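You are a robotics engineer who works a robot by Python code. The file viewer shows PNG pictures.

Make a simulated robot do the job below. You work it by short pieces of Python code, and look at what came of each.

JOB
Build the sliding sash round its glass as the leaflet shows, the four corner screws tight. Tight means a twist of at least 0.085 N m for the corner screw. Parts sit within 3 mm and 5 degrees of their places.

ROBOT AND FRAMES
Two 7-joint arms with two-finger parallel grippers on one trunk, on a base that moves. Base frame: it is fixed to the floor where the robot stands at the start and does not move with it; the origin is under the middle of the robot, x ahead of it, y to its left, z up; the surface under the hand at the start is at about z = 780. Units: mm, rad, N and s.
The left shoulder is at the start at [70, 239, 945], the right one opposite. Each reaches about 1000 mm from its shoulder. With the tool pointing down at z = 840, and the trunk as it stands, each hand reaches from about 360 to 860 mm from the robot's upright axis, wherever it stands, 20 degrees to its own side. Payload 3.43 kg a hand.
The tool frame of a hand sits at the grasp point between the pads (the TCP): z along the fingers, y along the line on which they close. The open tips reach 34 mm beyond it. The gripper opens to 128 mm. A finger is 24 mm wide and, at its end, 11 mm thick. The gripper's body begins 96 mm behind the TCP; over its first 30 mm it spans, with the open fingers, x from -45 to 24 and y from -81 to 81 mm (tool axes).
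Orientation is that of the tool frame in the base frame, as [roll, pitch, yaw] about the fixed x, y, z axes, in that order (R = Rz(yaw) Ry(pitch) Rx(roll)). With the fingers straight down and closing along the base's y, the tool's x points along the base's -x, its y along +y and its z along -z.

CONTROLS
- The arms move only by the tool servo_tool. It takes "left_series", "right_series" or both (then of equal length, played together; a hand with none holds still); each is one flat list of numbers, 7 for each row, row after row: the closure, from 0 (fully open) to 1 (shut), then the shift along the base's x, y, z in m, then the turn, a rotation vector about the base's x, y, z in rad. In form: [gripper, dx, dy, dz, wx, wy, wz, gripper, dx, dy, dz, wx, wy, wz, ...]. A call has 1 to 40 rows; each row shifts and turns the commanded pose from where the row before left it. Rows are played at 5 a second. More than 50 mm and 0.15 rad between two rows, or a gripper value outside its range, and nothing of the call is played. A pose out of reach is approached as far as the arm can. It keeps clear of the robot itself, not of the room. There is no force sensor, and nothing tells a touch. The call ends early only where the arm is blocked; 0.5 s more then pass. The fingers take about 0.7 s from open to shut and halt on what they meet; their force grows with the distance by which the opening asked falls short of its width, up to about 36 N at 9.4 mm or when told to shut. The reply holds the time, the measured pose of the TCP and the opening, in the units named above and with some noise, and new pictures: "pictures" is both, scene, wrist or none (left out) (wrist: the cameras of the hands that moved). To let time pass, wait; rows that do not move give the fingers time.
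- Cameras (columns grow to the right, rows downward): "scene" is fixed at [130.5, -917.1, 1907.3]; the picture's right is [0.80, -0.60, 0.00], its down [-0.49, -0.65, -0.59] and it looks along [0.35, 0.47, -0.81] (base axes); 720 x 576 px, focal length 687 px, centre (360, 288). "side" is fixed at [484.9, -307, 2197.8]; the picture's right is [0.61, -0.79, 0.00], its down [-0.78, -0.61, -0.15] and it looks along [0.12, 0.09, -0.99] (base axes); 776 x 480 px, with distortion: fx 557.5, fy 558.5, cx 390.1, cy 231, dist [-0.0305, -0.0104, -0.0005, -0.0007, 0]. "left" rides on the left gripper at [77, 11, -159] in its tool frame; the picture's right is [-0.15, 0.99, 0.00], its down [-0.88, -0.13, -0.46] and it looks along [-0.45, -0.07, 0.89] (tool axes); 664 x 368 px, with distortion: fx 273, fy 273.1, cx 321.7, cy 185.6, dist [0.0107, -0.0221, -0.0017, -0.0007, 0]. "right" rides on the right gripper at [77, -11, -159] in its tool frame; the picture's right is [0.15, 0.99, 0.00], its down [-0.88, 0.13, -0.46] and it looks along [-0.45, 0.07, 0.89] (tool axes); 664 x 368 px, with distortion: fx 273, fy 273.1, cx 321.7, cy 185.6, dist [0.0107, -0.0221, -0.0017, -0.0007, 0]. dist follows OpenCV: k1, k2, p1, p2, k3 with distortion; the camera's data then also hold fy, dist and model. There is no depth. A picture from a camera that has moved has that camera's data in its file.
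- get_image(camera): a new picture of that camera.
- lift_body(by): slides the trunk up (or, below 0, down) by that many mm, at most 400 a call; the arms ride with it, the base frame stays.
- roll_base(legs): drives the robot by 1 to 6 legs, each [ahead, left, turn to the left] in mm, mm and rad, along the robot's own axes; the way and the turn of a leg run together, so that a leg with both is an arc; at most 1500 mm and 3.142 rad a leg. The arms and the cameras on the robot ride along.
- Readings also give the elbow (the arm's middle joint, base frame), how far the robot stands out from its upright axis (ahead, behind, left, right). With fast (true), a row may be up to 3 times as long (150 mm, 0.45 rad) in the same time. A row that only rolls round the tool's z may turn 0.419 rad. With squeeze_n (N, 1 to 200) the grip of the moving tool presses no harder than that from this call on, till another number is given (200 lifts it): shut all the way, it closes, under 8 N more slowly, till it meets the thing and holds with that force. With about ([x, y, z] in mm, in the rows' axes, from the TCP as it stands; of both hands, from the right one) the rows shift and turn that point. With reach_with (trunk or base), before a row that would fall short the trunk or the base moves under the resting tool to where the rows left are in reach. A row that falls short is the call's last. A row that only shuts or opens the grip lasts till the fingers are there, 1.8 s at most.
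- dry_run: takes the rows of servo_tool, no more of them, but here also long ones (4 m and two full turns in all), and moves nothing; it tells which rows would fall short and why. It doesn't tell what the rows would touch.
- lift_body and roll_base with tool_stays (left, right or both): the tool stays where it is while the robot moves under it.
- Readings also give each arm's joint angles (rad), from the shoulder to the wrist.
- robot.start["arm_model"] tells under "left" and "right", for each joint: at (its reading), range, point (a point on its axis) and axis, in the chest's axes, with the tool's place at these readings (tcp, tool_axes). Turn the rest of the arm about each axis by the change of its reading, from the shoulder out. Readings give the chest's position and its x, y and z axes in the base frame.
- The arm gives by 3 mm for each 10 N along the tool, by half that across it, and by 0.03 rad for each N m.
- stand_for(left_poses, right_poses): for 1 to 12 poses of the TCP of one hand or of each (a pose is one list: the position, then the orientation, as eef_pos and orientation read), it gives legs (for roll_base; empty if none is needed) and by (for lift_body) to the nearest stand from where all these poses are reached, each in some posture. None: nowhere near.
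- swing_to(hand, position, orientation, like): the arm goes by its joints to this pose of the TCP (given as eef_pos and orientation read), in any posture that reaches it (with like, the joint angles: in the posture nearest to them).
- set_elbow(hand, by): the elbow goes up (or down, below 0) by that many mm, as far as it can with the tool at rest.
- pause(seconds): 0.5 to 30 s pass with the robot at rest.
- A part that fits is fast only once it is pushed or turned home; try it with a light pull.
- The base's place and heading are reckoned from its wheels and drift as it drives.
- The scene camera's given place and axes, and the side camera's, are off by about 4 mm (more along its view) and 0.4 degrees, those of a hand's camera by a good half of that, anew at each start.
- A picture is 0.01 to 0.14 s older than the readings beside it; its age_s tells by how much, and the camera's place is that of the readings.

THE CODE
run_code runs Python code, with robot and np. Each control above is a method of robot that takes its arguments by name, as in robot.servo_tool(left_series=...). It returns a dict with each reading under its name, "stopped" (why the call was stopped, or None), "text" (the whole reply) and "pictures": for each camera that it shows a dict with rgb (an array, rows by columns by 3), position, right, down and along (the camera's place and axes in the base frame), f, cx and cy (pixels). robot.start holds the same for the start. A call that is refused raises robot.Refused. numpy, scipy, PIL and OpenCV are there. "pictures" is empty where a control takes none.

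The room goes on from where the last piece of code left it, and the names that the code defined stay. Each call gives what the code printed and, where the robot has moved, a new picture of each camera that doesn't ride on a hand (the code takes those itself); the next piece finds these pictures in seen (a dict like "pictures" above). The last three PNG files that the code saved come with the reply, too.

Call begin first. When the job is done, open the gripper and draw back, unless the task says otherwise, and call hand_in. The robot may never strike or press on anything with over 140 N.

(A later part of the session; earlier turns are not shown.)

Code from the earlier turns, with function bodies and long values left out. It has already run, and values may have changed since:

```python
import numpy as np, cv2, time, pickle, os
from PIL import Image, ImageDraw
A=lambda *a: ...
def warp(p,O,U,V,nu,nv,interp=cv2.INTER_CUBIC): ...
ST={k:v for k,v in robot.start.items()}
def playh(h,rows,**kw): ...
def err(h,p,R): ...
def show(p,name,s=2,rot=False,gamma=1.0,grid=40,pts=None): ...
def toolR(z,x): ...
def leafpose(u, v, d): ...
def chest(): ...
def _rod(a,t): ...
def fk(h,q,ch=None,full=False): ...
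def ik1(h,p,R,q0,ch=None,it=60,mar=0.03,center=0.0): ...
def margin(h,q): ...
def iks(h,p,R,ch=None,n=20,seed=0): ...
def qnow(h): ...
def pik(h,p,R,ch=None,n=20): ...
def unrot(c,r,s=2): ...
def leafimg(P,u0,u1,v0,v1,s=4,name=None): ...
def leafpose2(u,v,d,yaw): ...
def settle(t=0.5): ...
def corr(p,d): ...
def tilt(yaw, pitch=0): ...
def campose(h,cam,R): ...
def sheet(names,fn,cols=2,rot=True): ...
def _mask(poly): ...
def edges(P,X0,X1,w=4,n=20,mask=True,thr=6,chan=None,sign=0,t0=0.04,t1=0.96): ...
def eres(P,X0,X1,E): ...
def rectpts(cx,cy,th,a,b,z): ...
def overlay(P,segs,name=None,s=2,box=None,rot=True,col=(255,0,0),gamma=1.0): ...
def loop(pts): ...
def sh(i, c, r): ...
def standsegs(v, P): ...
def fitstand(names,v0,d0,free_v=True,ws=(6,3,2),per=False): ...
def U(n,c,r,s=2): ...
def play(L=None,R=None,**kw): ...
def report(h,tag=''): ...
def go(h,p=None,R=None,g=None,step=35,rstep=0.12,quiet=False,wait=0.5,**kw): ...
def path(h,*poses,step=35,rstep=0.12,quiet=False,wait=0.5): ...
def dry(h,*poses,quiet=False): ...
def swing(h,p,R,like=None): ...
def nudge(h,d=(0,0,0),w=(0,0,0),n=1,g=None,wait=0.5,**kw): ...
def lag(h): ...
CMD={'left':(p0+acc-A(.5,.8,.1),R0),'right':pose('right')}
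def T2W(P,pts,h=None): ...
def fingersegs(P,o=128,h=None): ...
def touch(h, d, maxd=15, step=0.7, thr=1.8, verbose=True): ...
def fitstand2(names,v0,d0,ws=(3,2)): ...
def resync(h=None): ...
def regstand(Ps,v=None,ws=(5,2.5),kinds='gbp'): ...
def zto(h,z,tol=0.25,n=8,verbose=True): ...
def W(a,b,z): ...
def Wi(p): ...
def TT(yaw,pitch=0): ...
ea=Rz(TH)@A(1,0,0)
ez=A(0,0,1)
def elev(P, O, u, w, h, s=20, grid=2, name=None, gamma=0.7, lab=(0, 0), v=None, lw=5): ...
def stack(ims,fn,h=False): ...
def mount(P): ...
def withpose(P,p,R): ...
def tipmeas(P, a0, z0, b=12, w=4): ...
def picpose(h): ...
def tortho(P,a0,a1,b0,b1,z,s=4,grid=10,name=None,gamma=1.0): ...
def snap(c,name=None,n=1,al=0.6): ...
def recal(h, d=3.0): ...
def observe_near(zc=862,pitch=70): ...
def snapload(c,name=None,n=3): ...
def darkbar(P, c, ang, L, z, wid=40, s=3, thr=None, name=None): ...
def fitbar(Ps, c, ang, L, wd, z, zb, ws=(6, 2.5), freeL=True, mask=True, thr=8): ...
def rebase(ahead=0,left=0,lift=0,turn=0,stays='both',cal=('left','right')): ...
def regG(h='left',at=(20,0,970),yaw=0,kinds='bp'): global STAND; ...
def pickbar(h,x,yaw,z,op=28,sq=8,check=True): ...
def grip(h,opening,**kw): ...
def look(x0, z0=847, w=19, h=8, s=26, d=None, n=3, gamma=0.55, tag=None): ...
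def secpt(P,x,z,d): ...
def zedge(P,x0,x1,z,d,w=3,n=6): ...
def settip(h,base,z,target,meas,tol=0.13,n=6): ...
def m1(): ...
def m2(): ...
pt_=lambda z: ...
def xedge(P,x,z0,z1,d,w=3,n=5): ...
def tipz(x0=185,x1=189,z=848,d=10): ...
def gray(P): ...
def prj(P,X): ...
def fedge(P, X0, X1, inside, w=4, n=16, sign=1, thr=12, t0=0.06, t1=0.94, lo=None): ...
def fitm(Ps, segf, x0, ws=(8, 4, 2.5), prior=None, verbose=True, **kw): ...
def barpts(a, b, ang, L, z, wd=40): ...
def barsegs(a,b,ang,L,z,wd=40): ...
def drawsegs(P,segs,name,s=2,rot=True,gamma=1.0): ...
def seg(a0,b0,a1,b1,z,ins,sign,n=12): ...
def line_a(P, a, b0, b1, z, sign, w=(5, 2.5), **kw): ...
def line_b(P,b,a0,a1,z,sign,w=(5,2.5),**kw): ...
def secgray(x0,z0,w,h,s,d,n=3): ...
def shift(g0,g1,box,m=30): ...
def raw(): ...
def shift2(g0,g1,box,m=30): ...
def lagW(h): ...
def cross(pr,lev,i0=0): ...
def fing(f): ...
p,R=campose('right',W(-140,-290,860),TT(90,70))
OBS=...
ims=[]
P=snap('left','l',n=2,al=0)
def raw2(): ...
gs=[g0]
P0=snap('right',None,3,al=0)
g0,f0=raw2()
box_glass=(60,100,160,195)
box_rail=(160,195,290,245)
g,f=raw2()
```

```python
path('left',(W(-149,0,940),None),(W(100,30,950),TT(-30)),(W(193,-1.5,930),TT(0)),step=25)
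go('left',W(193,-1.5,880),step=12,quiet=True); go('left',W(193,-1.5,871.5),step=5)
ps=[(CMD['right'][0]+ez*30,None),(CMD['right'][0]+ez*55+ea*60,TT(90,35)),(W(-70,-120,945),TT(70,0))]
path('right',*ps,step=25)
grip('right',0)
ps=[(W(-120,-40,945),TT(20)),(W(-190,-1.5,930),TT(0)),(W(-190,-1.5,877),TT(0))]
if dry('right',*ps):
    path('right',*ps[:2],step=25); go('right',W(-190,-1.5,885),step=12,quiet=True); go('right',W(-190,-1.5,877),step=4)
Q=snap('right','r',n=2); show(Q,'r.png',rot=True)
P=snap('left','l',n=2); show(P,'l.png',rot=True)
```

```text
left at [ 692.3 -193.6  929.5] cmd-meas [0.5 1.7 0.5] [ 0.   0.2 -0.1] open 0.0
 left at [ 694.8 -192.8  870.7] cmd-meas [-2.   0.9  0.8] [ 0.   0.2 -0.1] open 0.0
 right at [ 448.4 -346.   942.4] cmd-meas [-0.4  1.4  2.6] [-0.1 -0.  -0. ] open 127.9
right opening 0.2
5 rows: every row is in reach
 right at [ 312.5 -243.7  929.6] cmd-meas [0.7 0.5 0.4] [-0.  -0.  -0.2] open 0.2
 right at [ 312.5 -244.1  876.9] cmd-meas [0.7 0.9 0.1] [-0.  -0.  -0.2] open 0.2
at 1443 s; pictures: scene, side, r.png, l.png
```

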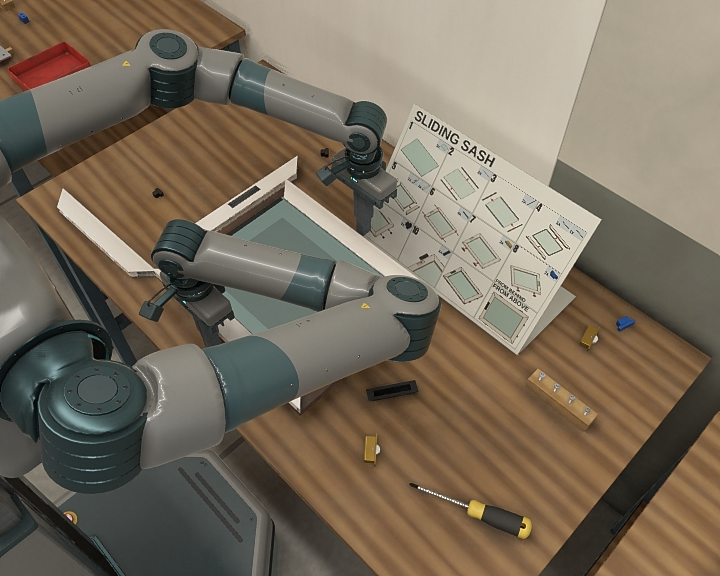

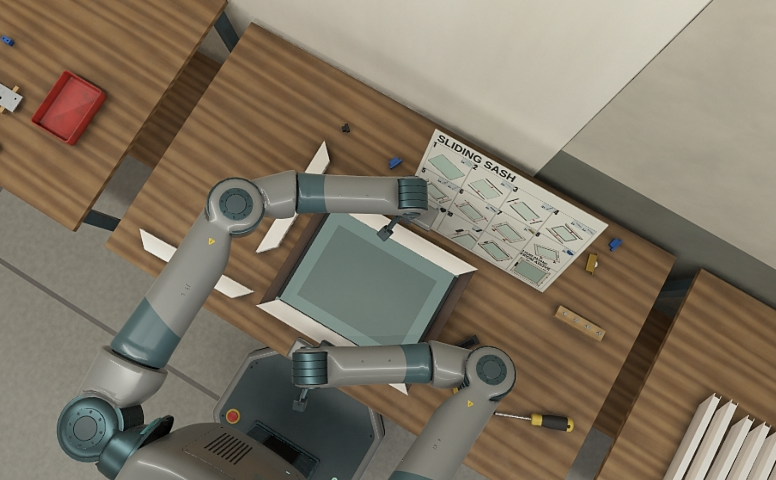

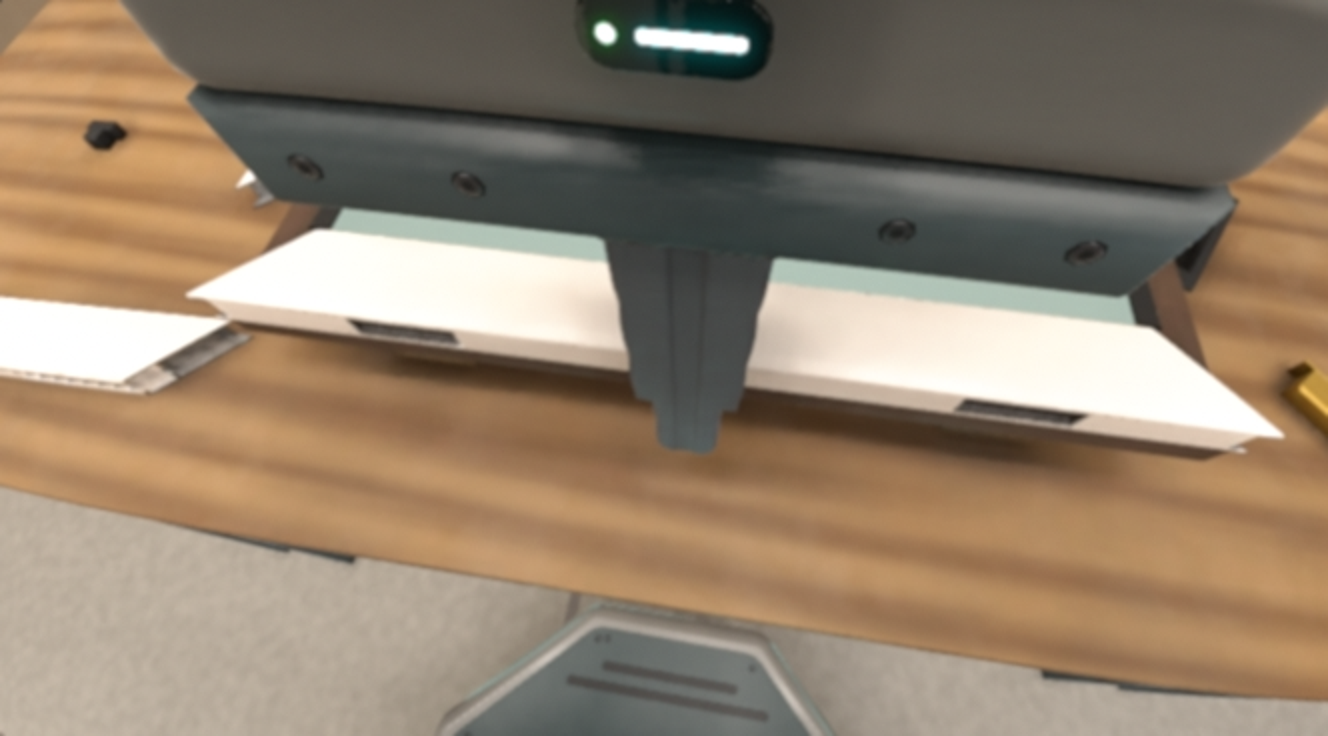

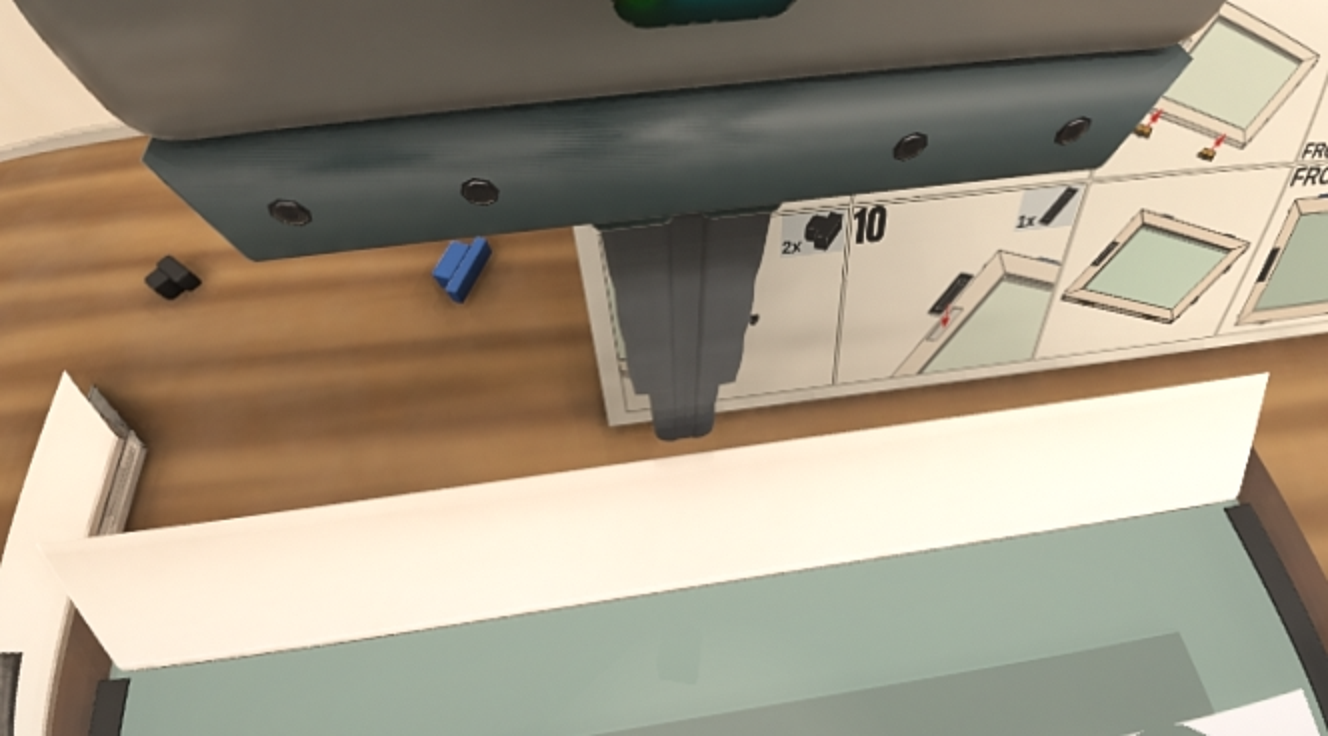

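```python
go('left',W(184,-1.5,876.5),step=3,quiet=True); go('right',W(-182.5,-1.5,877),step=3,quiet=True)
print(lagW('left'),lagW('right'))
for i in range(8):
    nudge('left',-ea*1.3); nudge('right',ea*1.3)
    print(Wi(CMD['left'][0])[0].round(1),lagW('left'),Wi(CMD['right'][0])[0].round(1),lagW('right'))
    if min(-lagW('left')[0]-1,lagW('right')[0])>6.3: break
robot.pause(seconds=1.0)
P=snap('left','l',n=2,al=0); Q=snap('right','r',n=2,al=0)
I1=tortho(P,110,190,-220,220,858,s=2.6,grid=10); I2=tortho(Q,-190,-110,-220,220,858,s=2.6,grid=10)
for i in range(6):
    nudge('left',ea*1.5); nudge('right',-ea*1.5)
nudge('left',ea*6); nudge('right',-ea*6)
P=snap('left','l',n=2); Q=snap('right','r',n=2)
I3=tortho(P,110,190,-220,220,858,s=2.6,grid=10); I4=tortho(Q,-190,-110,-220,220,858,s=2.6,grid=10)
stack([I1,I3,I2,I4],'a.png')
```

```text
[-1.7  1.6 -1.8] [ 0.5 -0.5  0. ]
182.7 [-0.2  2.1  0.1] -181.2 [ 0.7  0.7 -0.5]
181.4 [-0.9  1.9 -0.4] -179.9 [ 2.1  0.8 -0.2]
180.1 [-2.   1.8 -0.5] -178.6 [ 1.8 -0.2  0.1]
178.8 [-3.3  1.8 -0.6] -177.3 [ 3.  -0.1  0.1]
177.5 [-5.6  1.7 -1.1] -176.0 [ 4.1 -0.2  0. ]
176.2 [-6.4  1.2 -1.2] -174.7 [ 5.3 -0.2  0. ]
174.9 [-8.1  0.7 -1.4] -173.4 [5.1 1.1 0.9]
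173.6 [-9.1  0.3 -1.7] -172.1 [6.2 1.  0.8]
at 1477 s; pictures: scene, side, a.png
```

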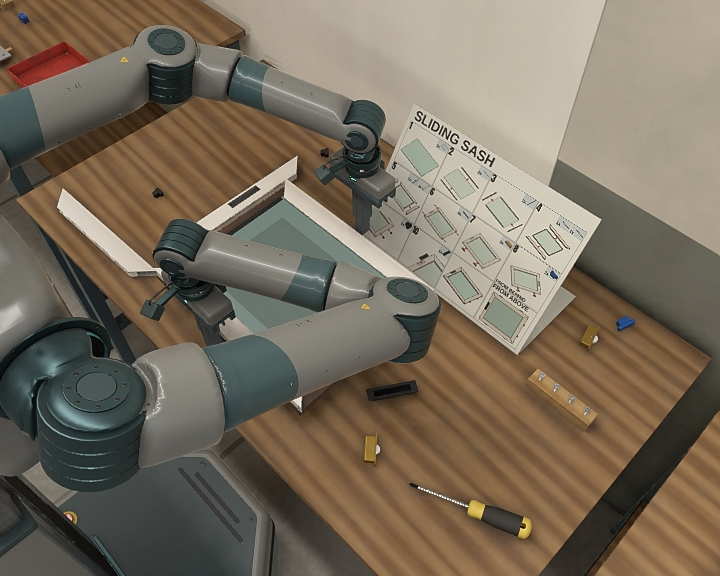

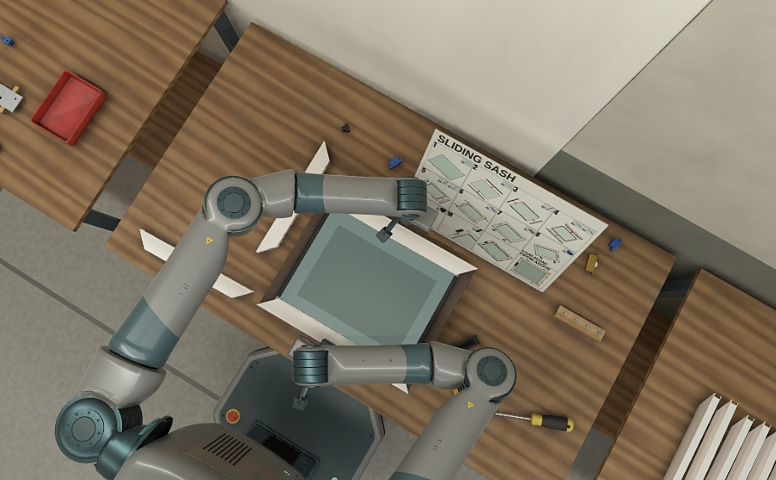

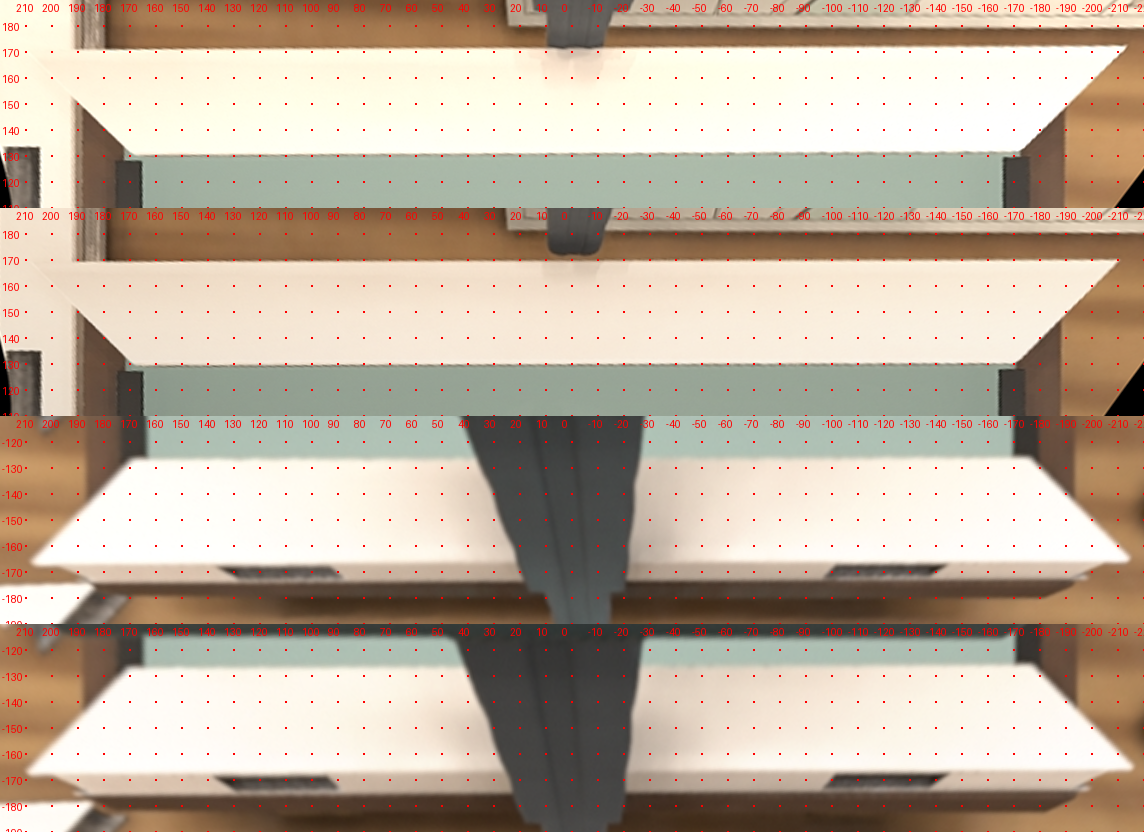

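```python
path('right',(W(-192,-1.5,940),None),(W(-120,-250,1000),TT(0)),step=25)
path('left',(W(190,-1.5,900),None),(W(149,-1.5,900),None),(W(149,-1.5,895),None),step=10)
def railgap(P):
    r=line_a(P,130,-140,-40,858,1,w=(4,2)); r2=line_a(P,130,40,140,858,1,w=(4,2))
    g1=line_a(P,130,170.5,176,852.6,1,w=(4,2)); g2=line_a(P,130,-179,-173.5,852.6,1,w=(4,2))
    return np.round([r.mean(),r2.mean(),g1.mean(),g2.mean()],2)
P=snap('left','l',n=2); print(railgap(P)); ims=[tortho(P,110,150,-220,220,858,s=2.6,grid=10)]
for z in (892.5,891.7,890.9,890.1):
    go('left',W(149,-1.5,z),step=3,quiet=True)
    nudge('left',ea*2.5,n=3); l=lagW('left')
    nudge('left',ez*4,n=2); go('left',W(149,-1.5,z+4),quiet=True)
    P=snap('left','l',n=2); r=railgap(P); print(z,l,r); ims.append(tortho(P,110,150,-220,220,858,s=2.6,grid=10))
    if r[:2].mean()>131.7: break
stack(ims,'a.png')
```

```text
['right hand out of reach, approached as far as the arm can: row 9 (row 9: joint 4 at its end (1 is at the shoulder); short by 25.0 mm and 0.0 rad)']
Traceback (most recent call last):
  File "code167", line 1, in <module>
    path('right',(W(-192,-1.5,940),None),(W(-120,-250,1000),TT(0)),step=25)
    ~~~~^^^^^^^^^^^^^^^^^^^^^^^^^^^^^^^^^^^^^^^^^^^^^^^^^^^^^^^^^^^^^^^^^^^
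RuntimeError: move fell short or was stopped
at 1480 s; pictures: scene, side
```

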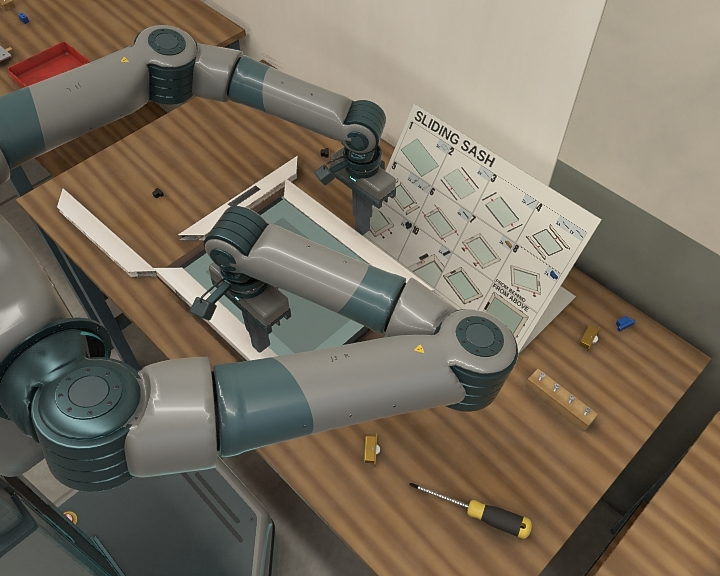

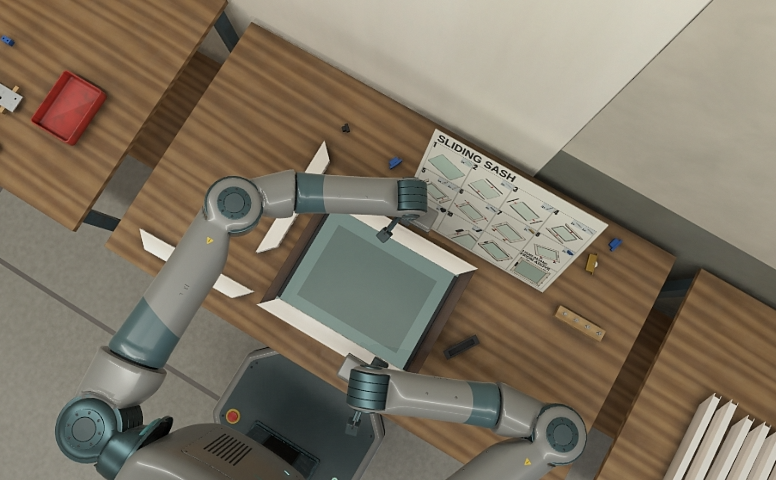

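```python
print(Wi(CMD['right'][0]))
path('right',(W(-60,-200,990),TT(0)),(W(-40,-330,1020),TT(0)),step=25)
path('left',(W(190,-1.5,900),None),(W(149,-1.5,900),None),(W(149,-1.5,895),None),step=10)
def railgap(P):
    r=line_a(P,130,-140,-40,858,1,w=(4,2)); r2=line_a(P,130,40,140,858,1,w=(4,2))
    return np.round([r.mean(),r2.mean()],2)
P=snap('left','l',n=2); r0=railgap(P); print(r0); ims=[tortho(P,110,150,-220,220,858,s=2.6,grid=10)]
for z in (892.5,891.7,890.9,890.1):
    go('left',W(149,-1.5,z),step=3,quiet=True)
    nudge('left',ea*2.5,n=3); l=lagW('left')
    nudge('left',ez*4,n=2); go('left',W(149,-1.5,z+4),quiet=True)
    P=snap('left','l',n=2); r=railgap(P); print(z,l,r); ims.append(tortho(P,110,150,-220,220,858,s=2.6,grid=10))
    if r.mean()>r0.mean()+1.2: break
stack(ims,'a.png')
```

```text
[-159.41  -115.482  966.8  ]
 right at [ 508.7 -545.9 1020. ] cmd-meas [-2.8 -2.8  0. ] [ 0.1 -0.4 -0.1] open 0.2
 left at [ 649.7 -199.1  895.6] cmd-meas [-0.5  1.3 -0.6] [ 0.1  0.1 -0.1] open 0.0
[130.73 130.37]
892.5 [-1.   0.4 -1. ] [129.94 129.56]
891.7 [-1.7  1.3  0.5] [131.25 130.64]
890.9 [ 0.   0.7 -0.2] [132.39 132.1 ]
at 1503 s; pictures: scene, side, a.png
```

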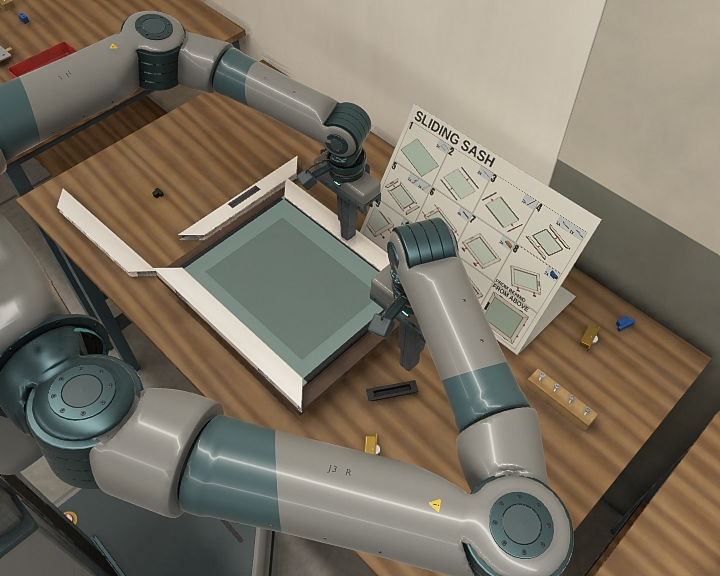

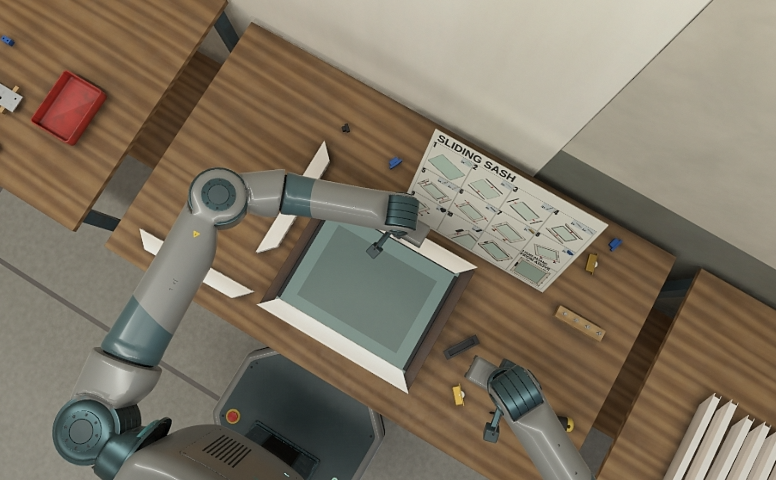

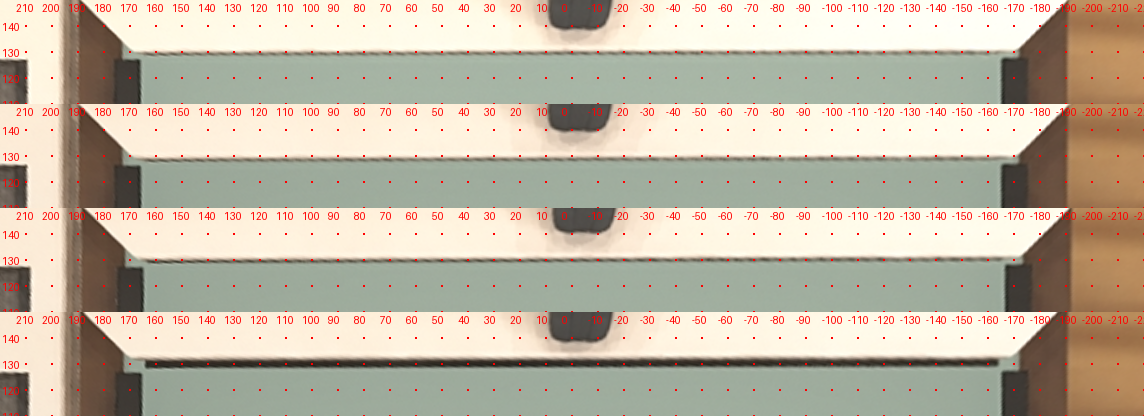

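```python
path('left',(W(149,-1.5,905),None),(W(193,-1.5,905),None),step=15)
go('left',W(193,-1.5,876.5),step=10,quiet=True)
for s in (7,2,2,1.5,1.0):
    nudge('left',-ea*s,n=2); print(Wi(CMD['left'][0]).round(1),'lag',lagW('left'))
nudge('left',ea*10,n=3)
P=snap('left','l',n=2); tortho(P,110,190,-220,220,858,s=2.6,grid=10,name='a.png')
path('left',(W(190,-1.5,930),None),(W(120,150,980),TT(-40)),step=25)
grip('left',128)
path('left',(W(105,295,965),TT(-90.6)))
T3=snap('left','T3',n=2)
path('left',(W(120,271,950),TT(-0.6)))
T4=snap('left','T4',n=2)
xs=[fitm([P],lambda x,P:barsegs(x[0],x[1],x[2],341.5,798.3,40.6),[105,290.5,-90.6],ws=(5,3,2),lo=170,prior=[8,8,3]) for P in (T3,T4)]
drawsegs(T3,barsegs(*xs[0],341.5,798.3,40.6),'b.png'); drawsegs(T4,barsegs(*xs[1],341.5,798.3,40.6),'c.png')
```

```text
left at [ 694.  -190.8  905. ] cmd-meas [-1.2 -1.1  0. ] [-0.   0.1 -0. ] open 0.0
[186.   -1.5 876.5] lag [ 0.4  1.2 -3. ]
[184.   -1.5 876.5] lag [-1.   1.4  0. ]
[182.   -1.5 876.5] lag [-0.3  0.  -0.4]
[180.5  -1.5 876.5] lag [-1.8 -0.1 -0.5]
[179.5  -1.5 876.5] lag [-2.7 -0.1 -0.5]
 left at [602.5 -51.4 982. ] cmd-meas [-2.4 -0.2 -2. ] [-0.2 -0.  -0. ] open 0.0
left opening 128.0
 left at [567.9  89.6 965.2] cmd-meas [-2.1  0.5 -0.2] [ 0.2 -0.1 -0.3] open 128.0
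 left at [584.7  65.5 951. ] cmd-meas [-0.8  2.8 -1. ] [-0.2 -0.1  0.1] open 128.0
fit [103.52 293.15 -90.28] rms 0.36 n [[24, 7, 23, 8]]
fit [105.12 293.73 -90.26] rms 0.2 n [[19, 0, 22, 8]]
at 1526 s; pictures: scene, side, a.png, b.png, c.png
```

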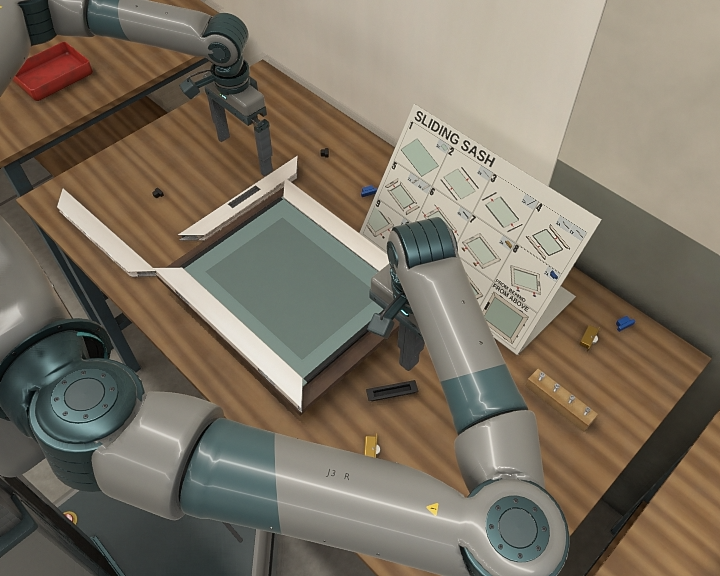

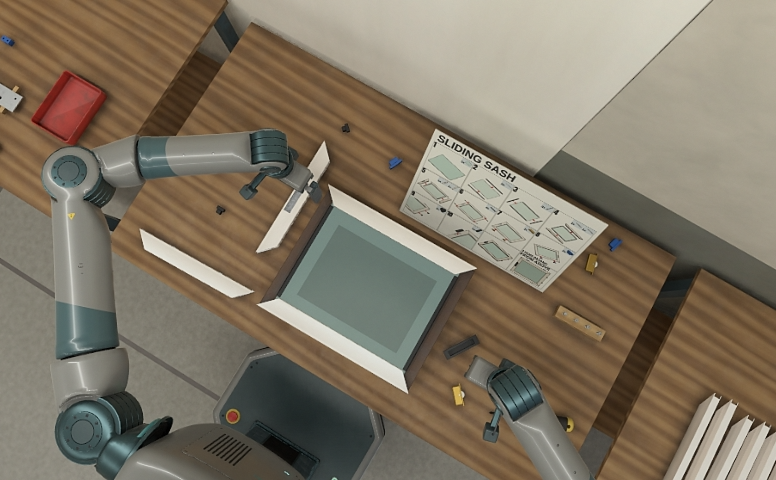

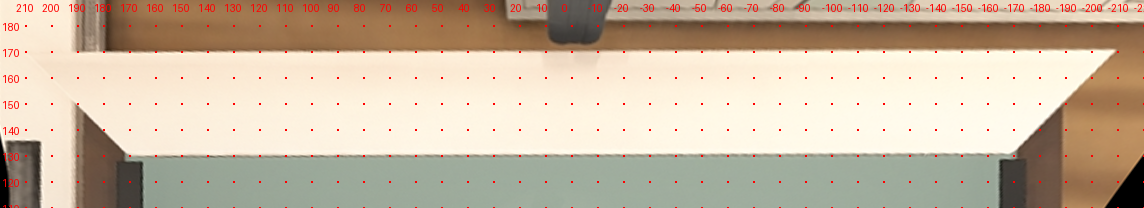

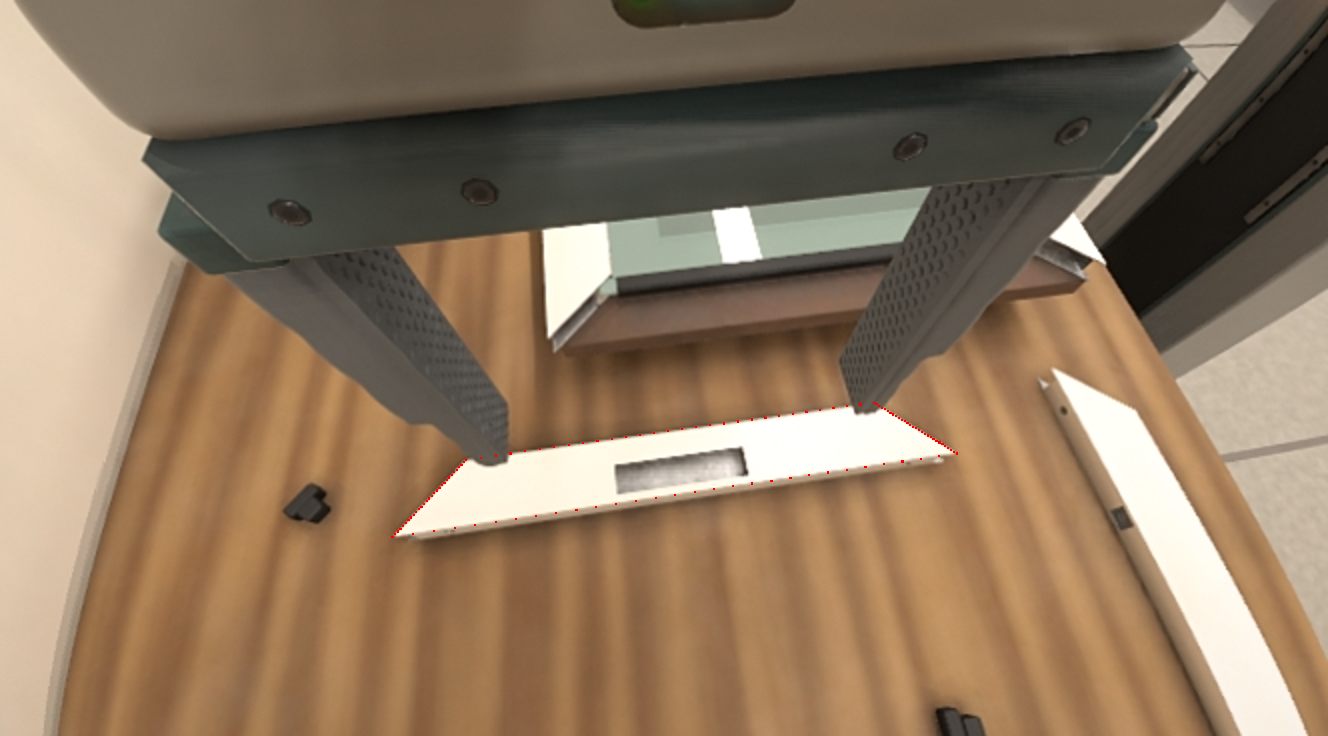

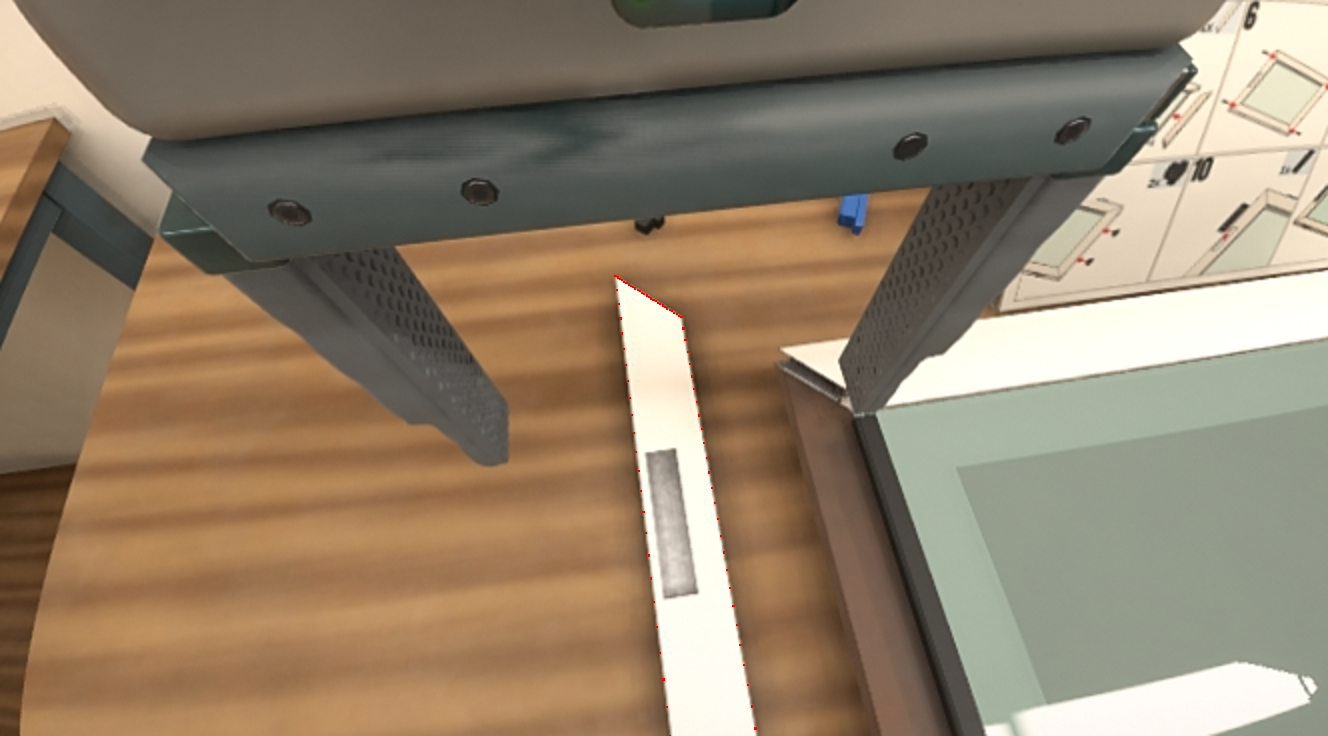

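```python
grip('left',54)
cS=W(104.3,273.6,828.0); RS=TT(-0.27)
path('left',(cS+ez*40,RS)); go('left',cS+ez*10,RS,step=15); go('left',cS,RS,step=5)
P=snap('left','l',n=2); show(P,'l.png',rot=True)
x=fitm([P],lambda x,P:[barsegs(104.4,x[0],x[1],341,798.3,x[2])[i] for i in (0,2)],[293.4,-90.3,40.3],ws=(4,2),lo=170,t0=.36,t1=.64)
print('pocket near end',line_a(P,64.5,272,284,798.3,-1))
if abs(x[0]-293.6)<2.5:
    grip('left',0,squeeze_n=30)
    go('left',cS+ez*15,RS,step=5)
    P=snap('left','l',n=2); show(P,'r.png',rot=True); print(ST['left_opening'])
```

```text
left opening 54.1
 left at [567.6  67.4 866.4] cmd-meas [0.4 1.4 1.6] [-0.1 -0.2 -0.2] open 54.1
 left at [569.9  66.3 836.3] cmd-meas [-1.9  2.5  1.7] [-0.1 -0.2 -0.2] open 54.1
 left at [568.6  66.9 826.3] cmd-meas [-0.6  1.9  1.7] [-0.1 -0.2 -0.2] open 54.1
fit [293.39 -90.18  40.14] rms 0.1 n [[24, 23]]
pocket near end [64.362 64.391]
left opening 39.5
 left at [568.6  66.2 842.5] cmd-meas [-0.6  2.6  0.5] [-0.1 -0.3 -0.2] open 39.5
39.5
at 1536 s; pictures: scene, side, l.png, r.png
```

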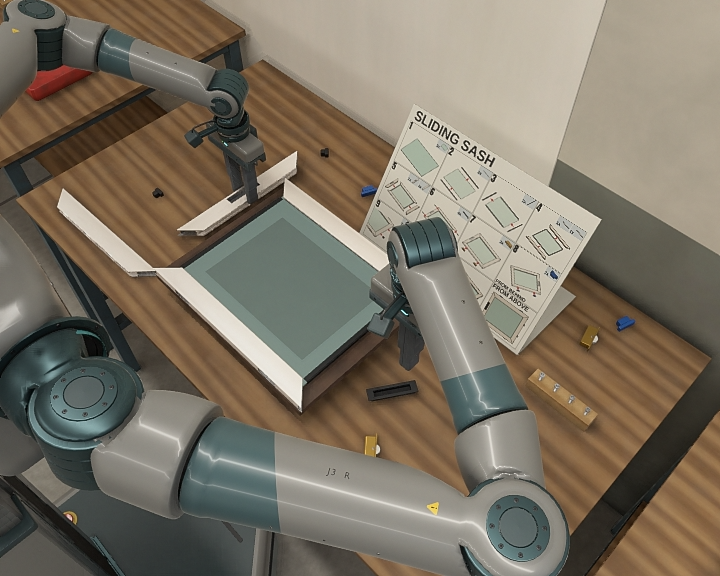

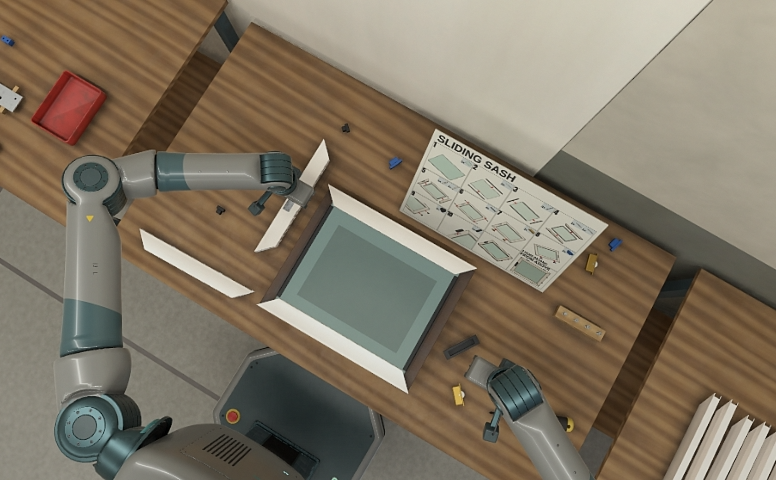

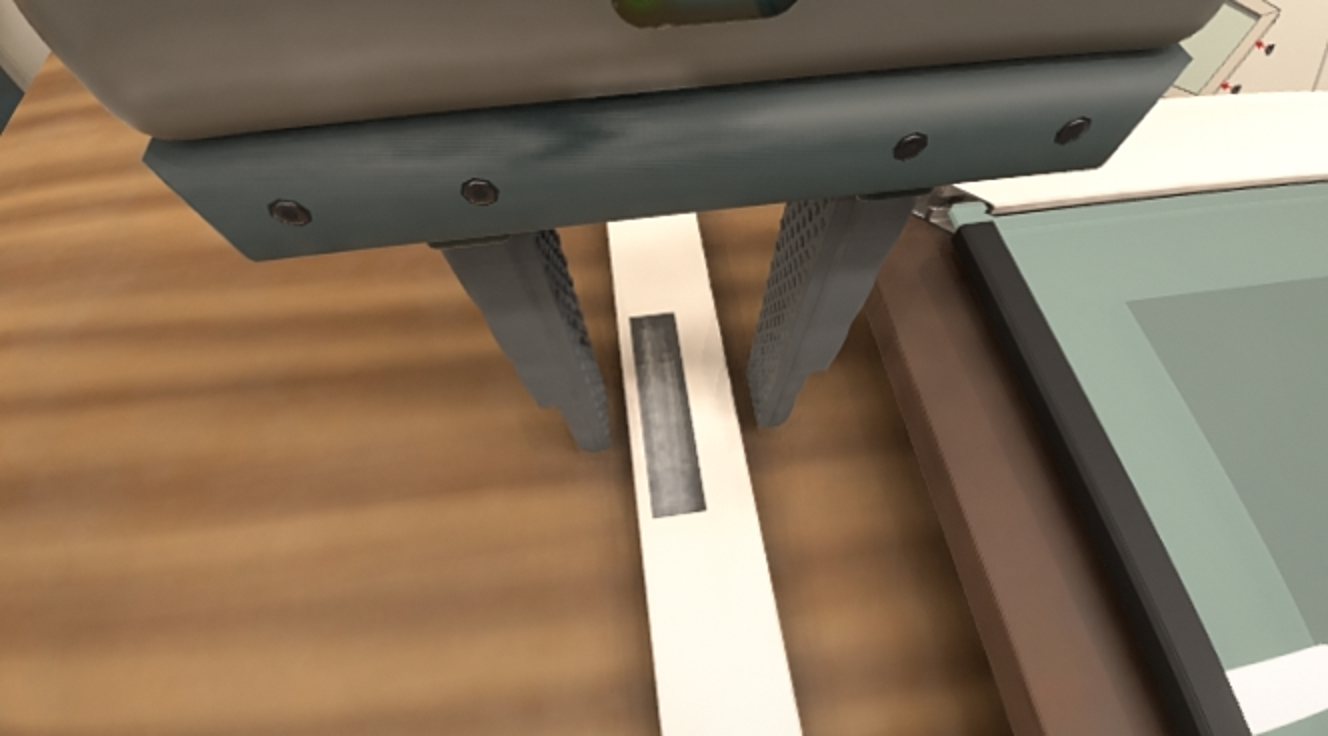

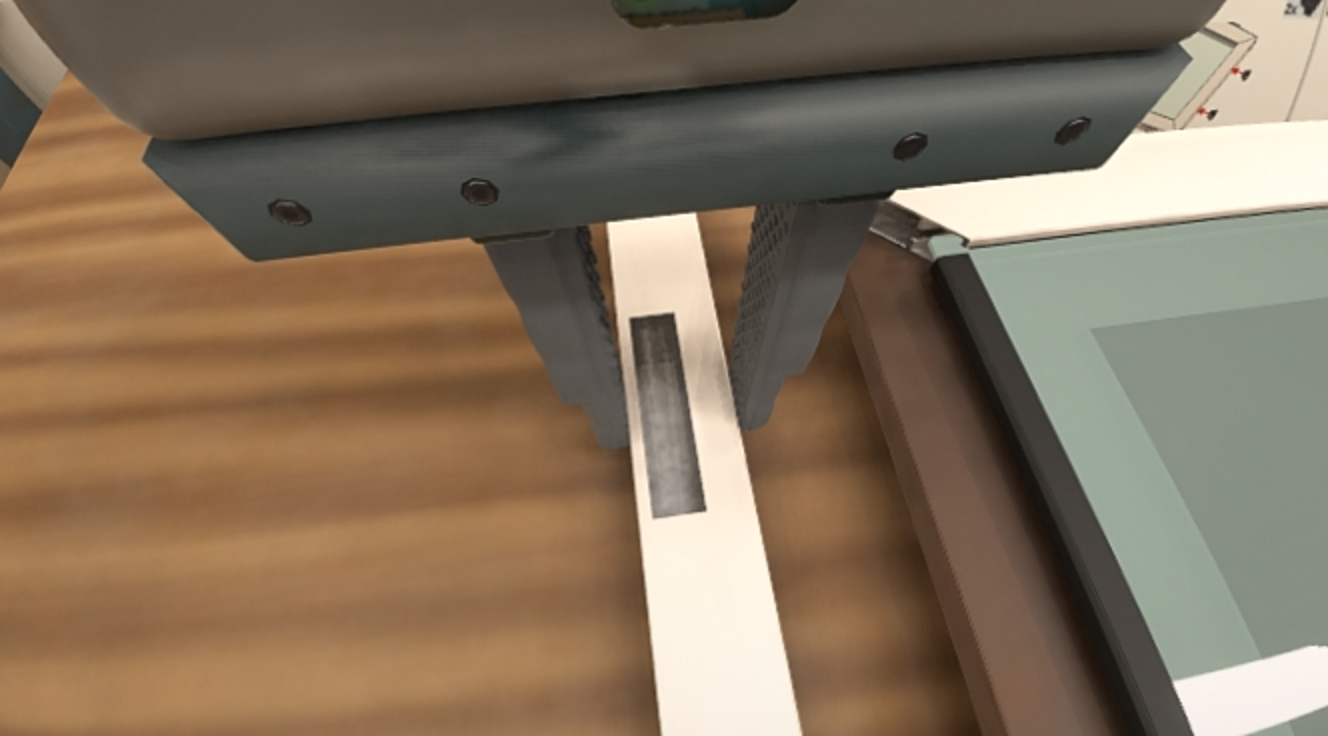

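```python
path('left',(cS+ez*80,RS),(W(1,235,908),TT(0)),(W(1,208.5,900),TT(0)),step=20)
go('left',W(1,208.5,889),TT(0),step=4)
P=snap('left','l',n=2); show(P,'l.png',rot=True)
def stileL(P,zt):
    print('gasket inner',line_b(P,168,-80,-20,852.6,-1),'stile inner',line_b(P,CMDb-20,-80,-20,zt,1),'outer',line_b(P,CMDb+20,-80,-45,zt,-1))
    print('pocket ends',line_a(P,-39,CMDb-2,CMDb+11,zt,-1),line_a(P,41,CMDb-2,CMDb+11,zt,1))
CMDb=208.5; stileL(P,859.5)
print('far rail inner',line_a(P,131,0,100,858,1))
tortho(P,-100,150,60,250,858,s=4,grid=10,name='a.png')
```

```text
left at [476.5 -13.2 899.8] cmd-meas [-2.1  3.7  0.2] [-0.2  0.   0.2] open 39.5
 left at [476.8 -10.3 887.6] cmd-meas [-2.4  0.8  1.4] [-0.2  0.   0.2] open 39.5
gasket inner [169.046 169.208] stile inner [188.649 188.387] outer [228.53  228.466]
pocket ends [-38.668 -38.69 ] [42.298 42.238]
far rail inner [192.326 103.931]
at 1541 s; pictures: scene, side, l.png, a.png
```

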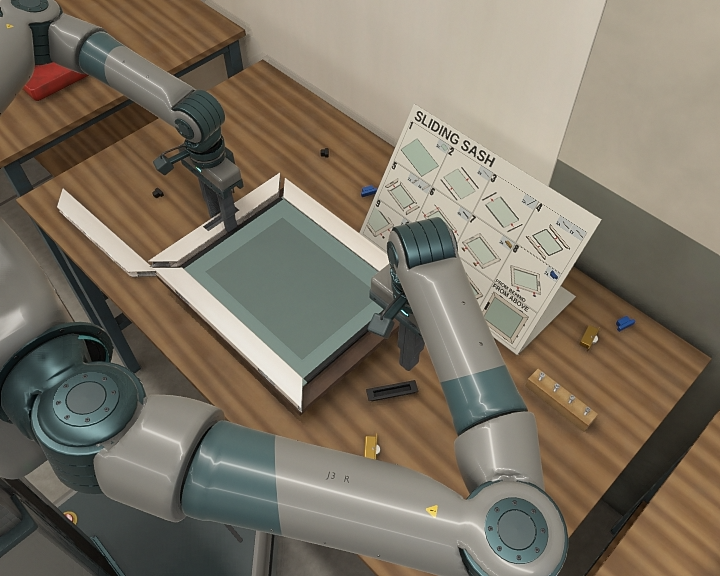

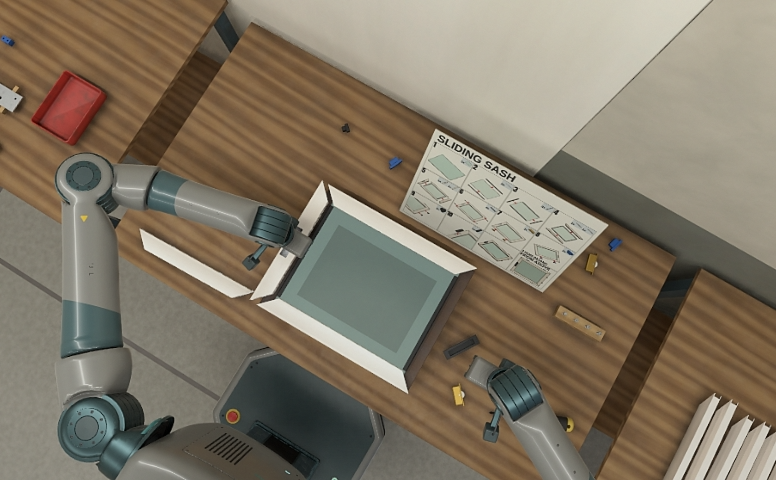

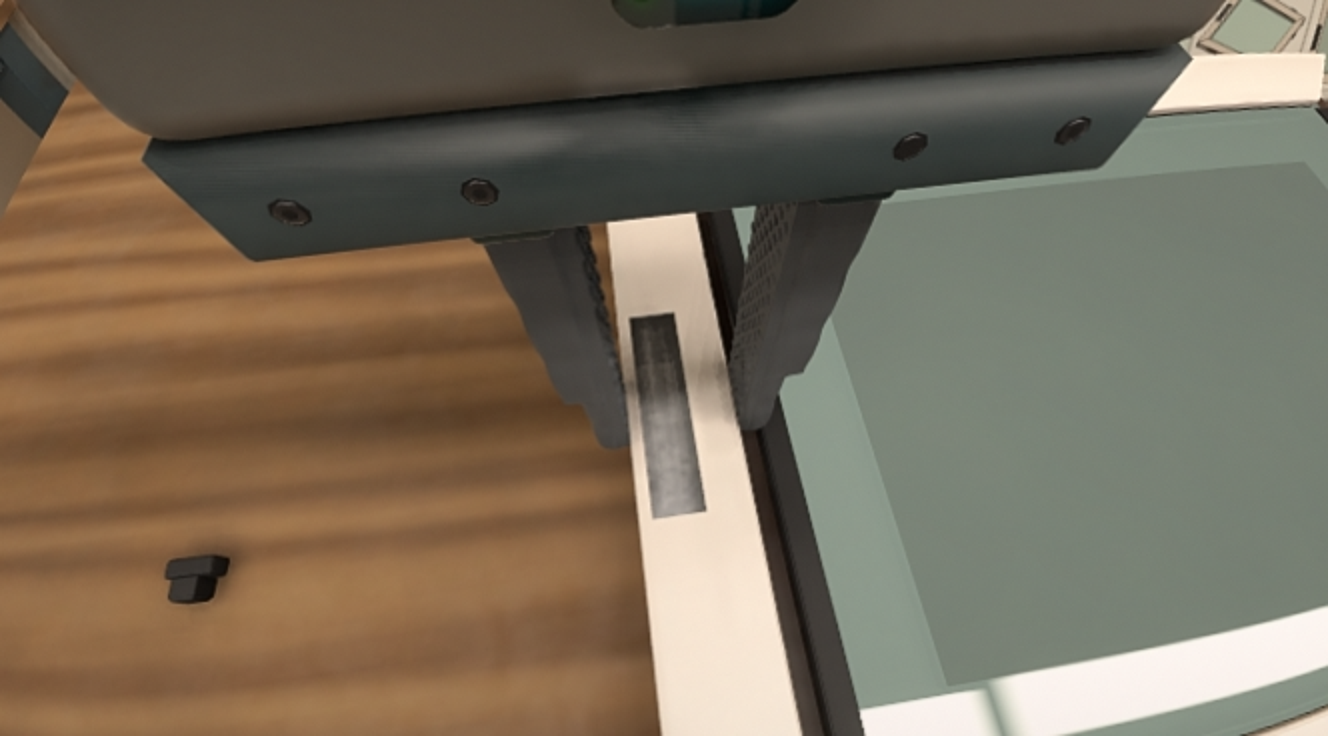

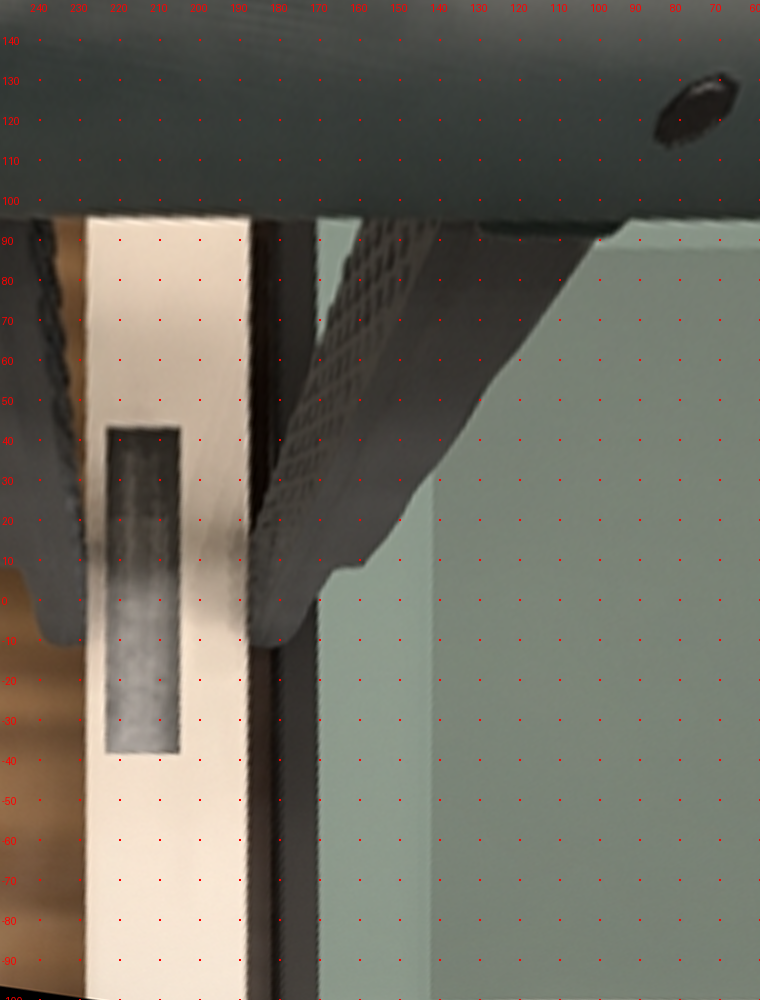

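```python
S=snap('side',None,5)
def fitbarS(S,a,b,ang,L,z=858.2,which=(0,1,2,3)):
    return fitm([S],lambda x,P:[barsegs(x[0],x[1],x[2],L+2*x[3]*2.414,z,40+2*x[3])[i] for i in which],[a,b,ang,0.3],ws=(2.5,1.6),lo=150,prior=[5,5,2,0.6],thr=8)
xf=fitbarS(S,171,-0.5,180,420); xn=fitbarS(S,-169,-1.5,0,420); xl=fitbarS(S,1,228.5,-90,340,z=859)
tortho(S,-200,200,120,260,858,s=3,grid=10).rotate(90,expand=True).save('a.png')
```

```text
fit [170.35  -4.72 180.31  -0.17] rms 0.07 n [[24, 7, 24, 7]]
fit [-167.75   -7.6     0.3    -0.36] rms 0.06 n [[24, 8, 24, 7]]
fit [  0.87 221.58 -90.03   0.21] rms 0.1 n [[17, 7, 14, 7]]
at 1541 s; pictures: a.png
```

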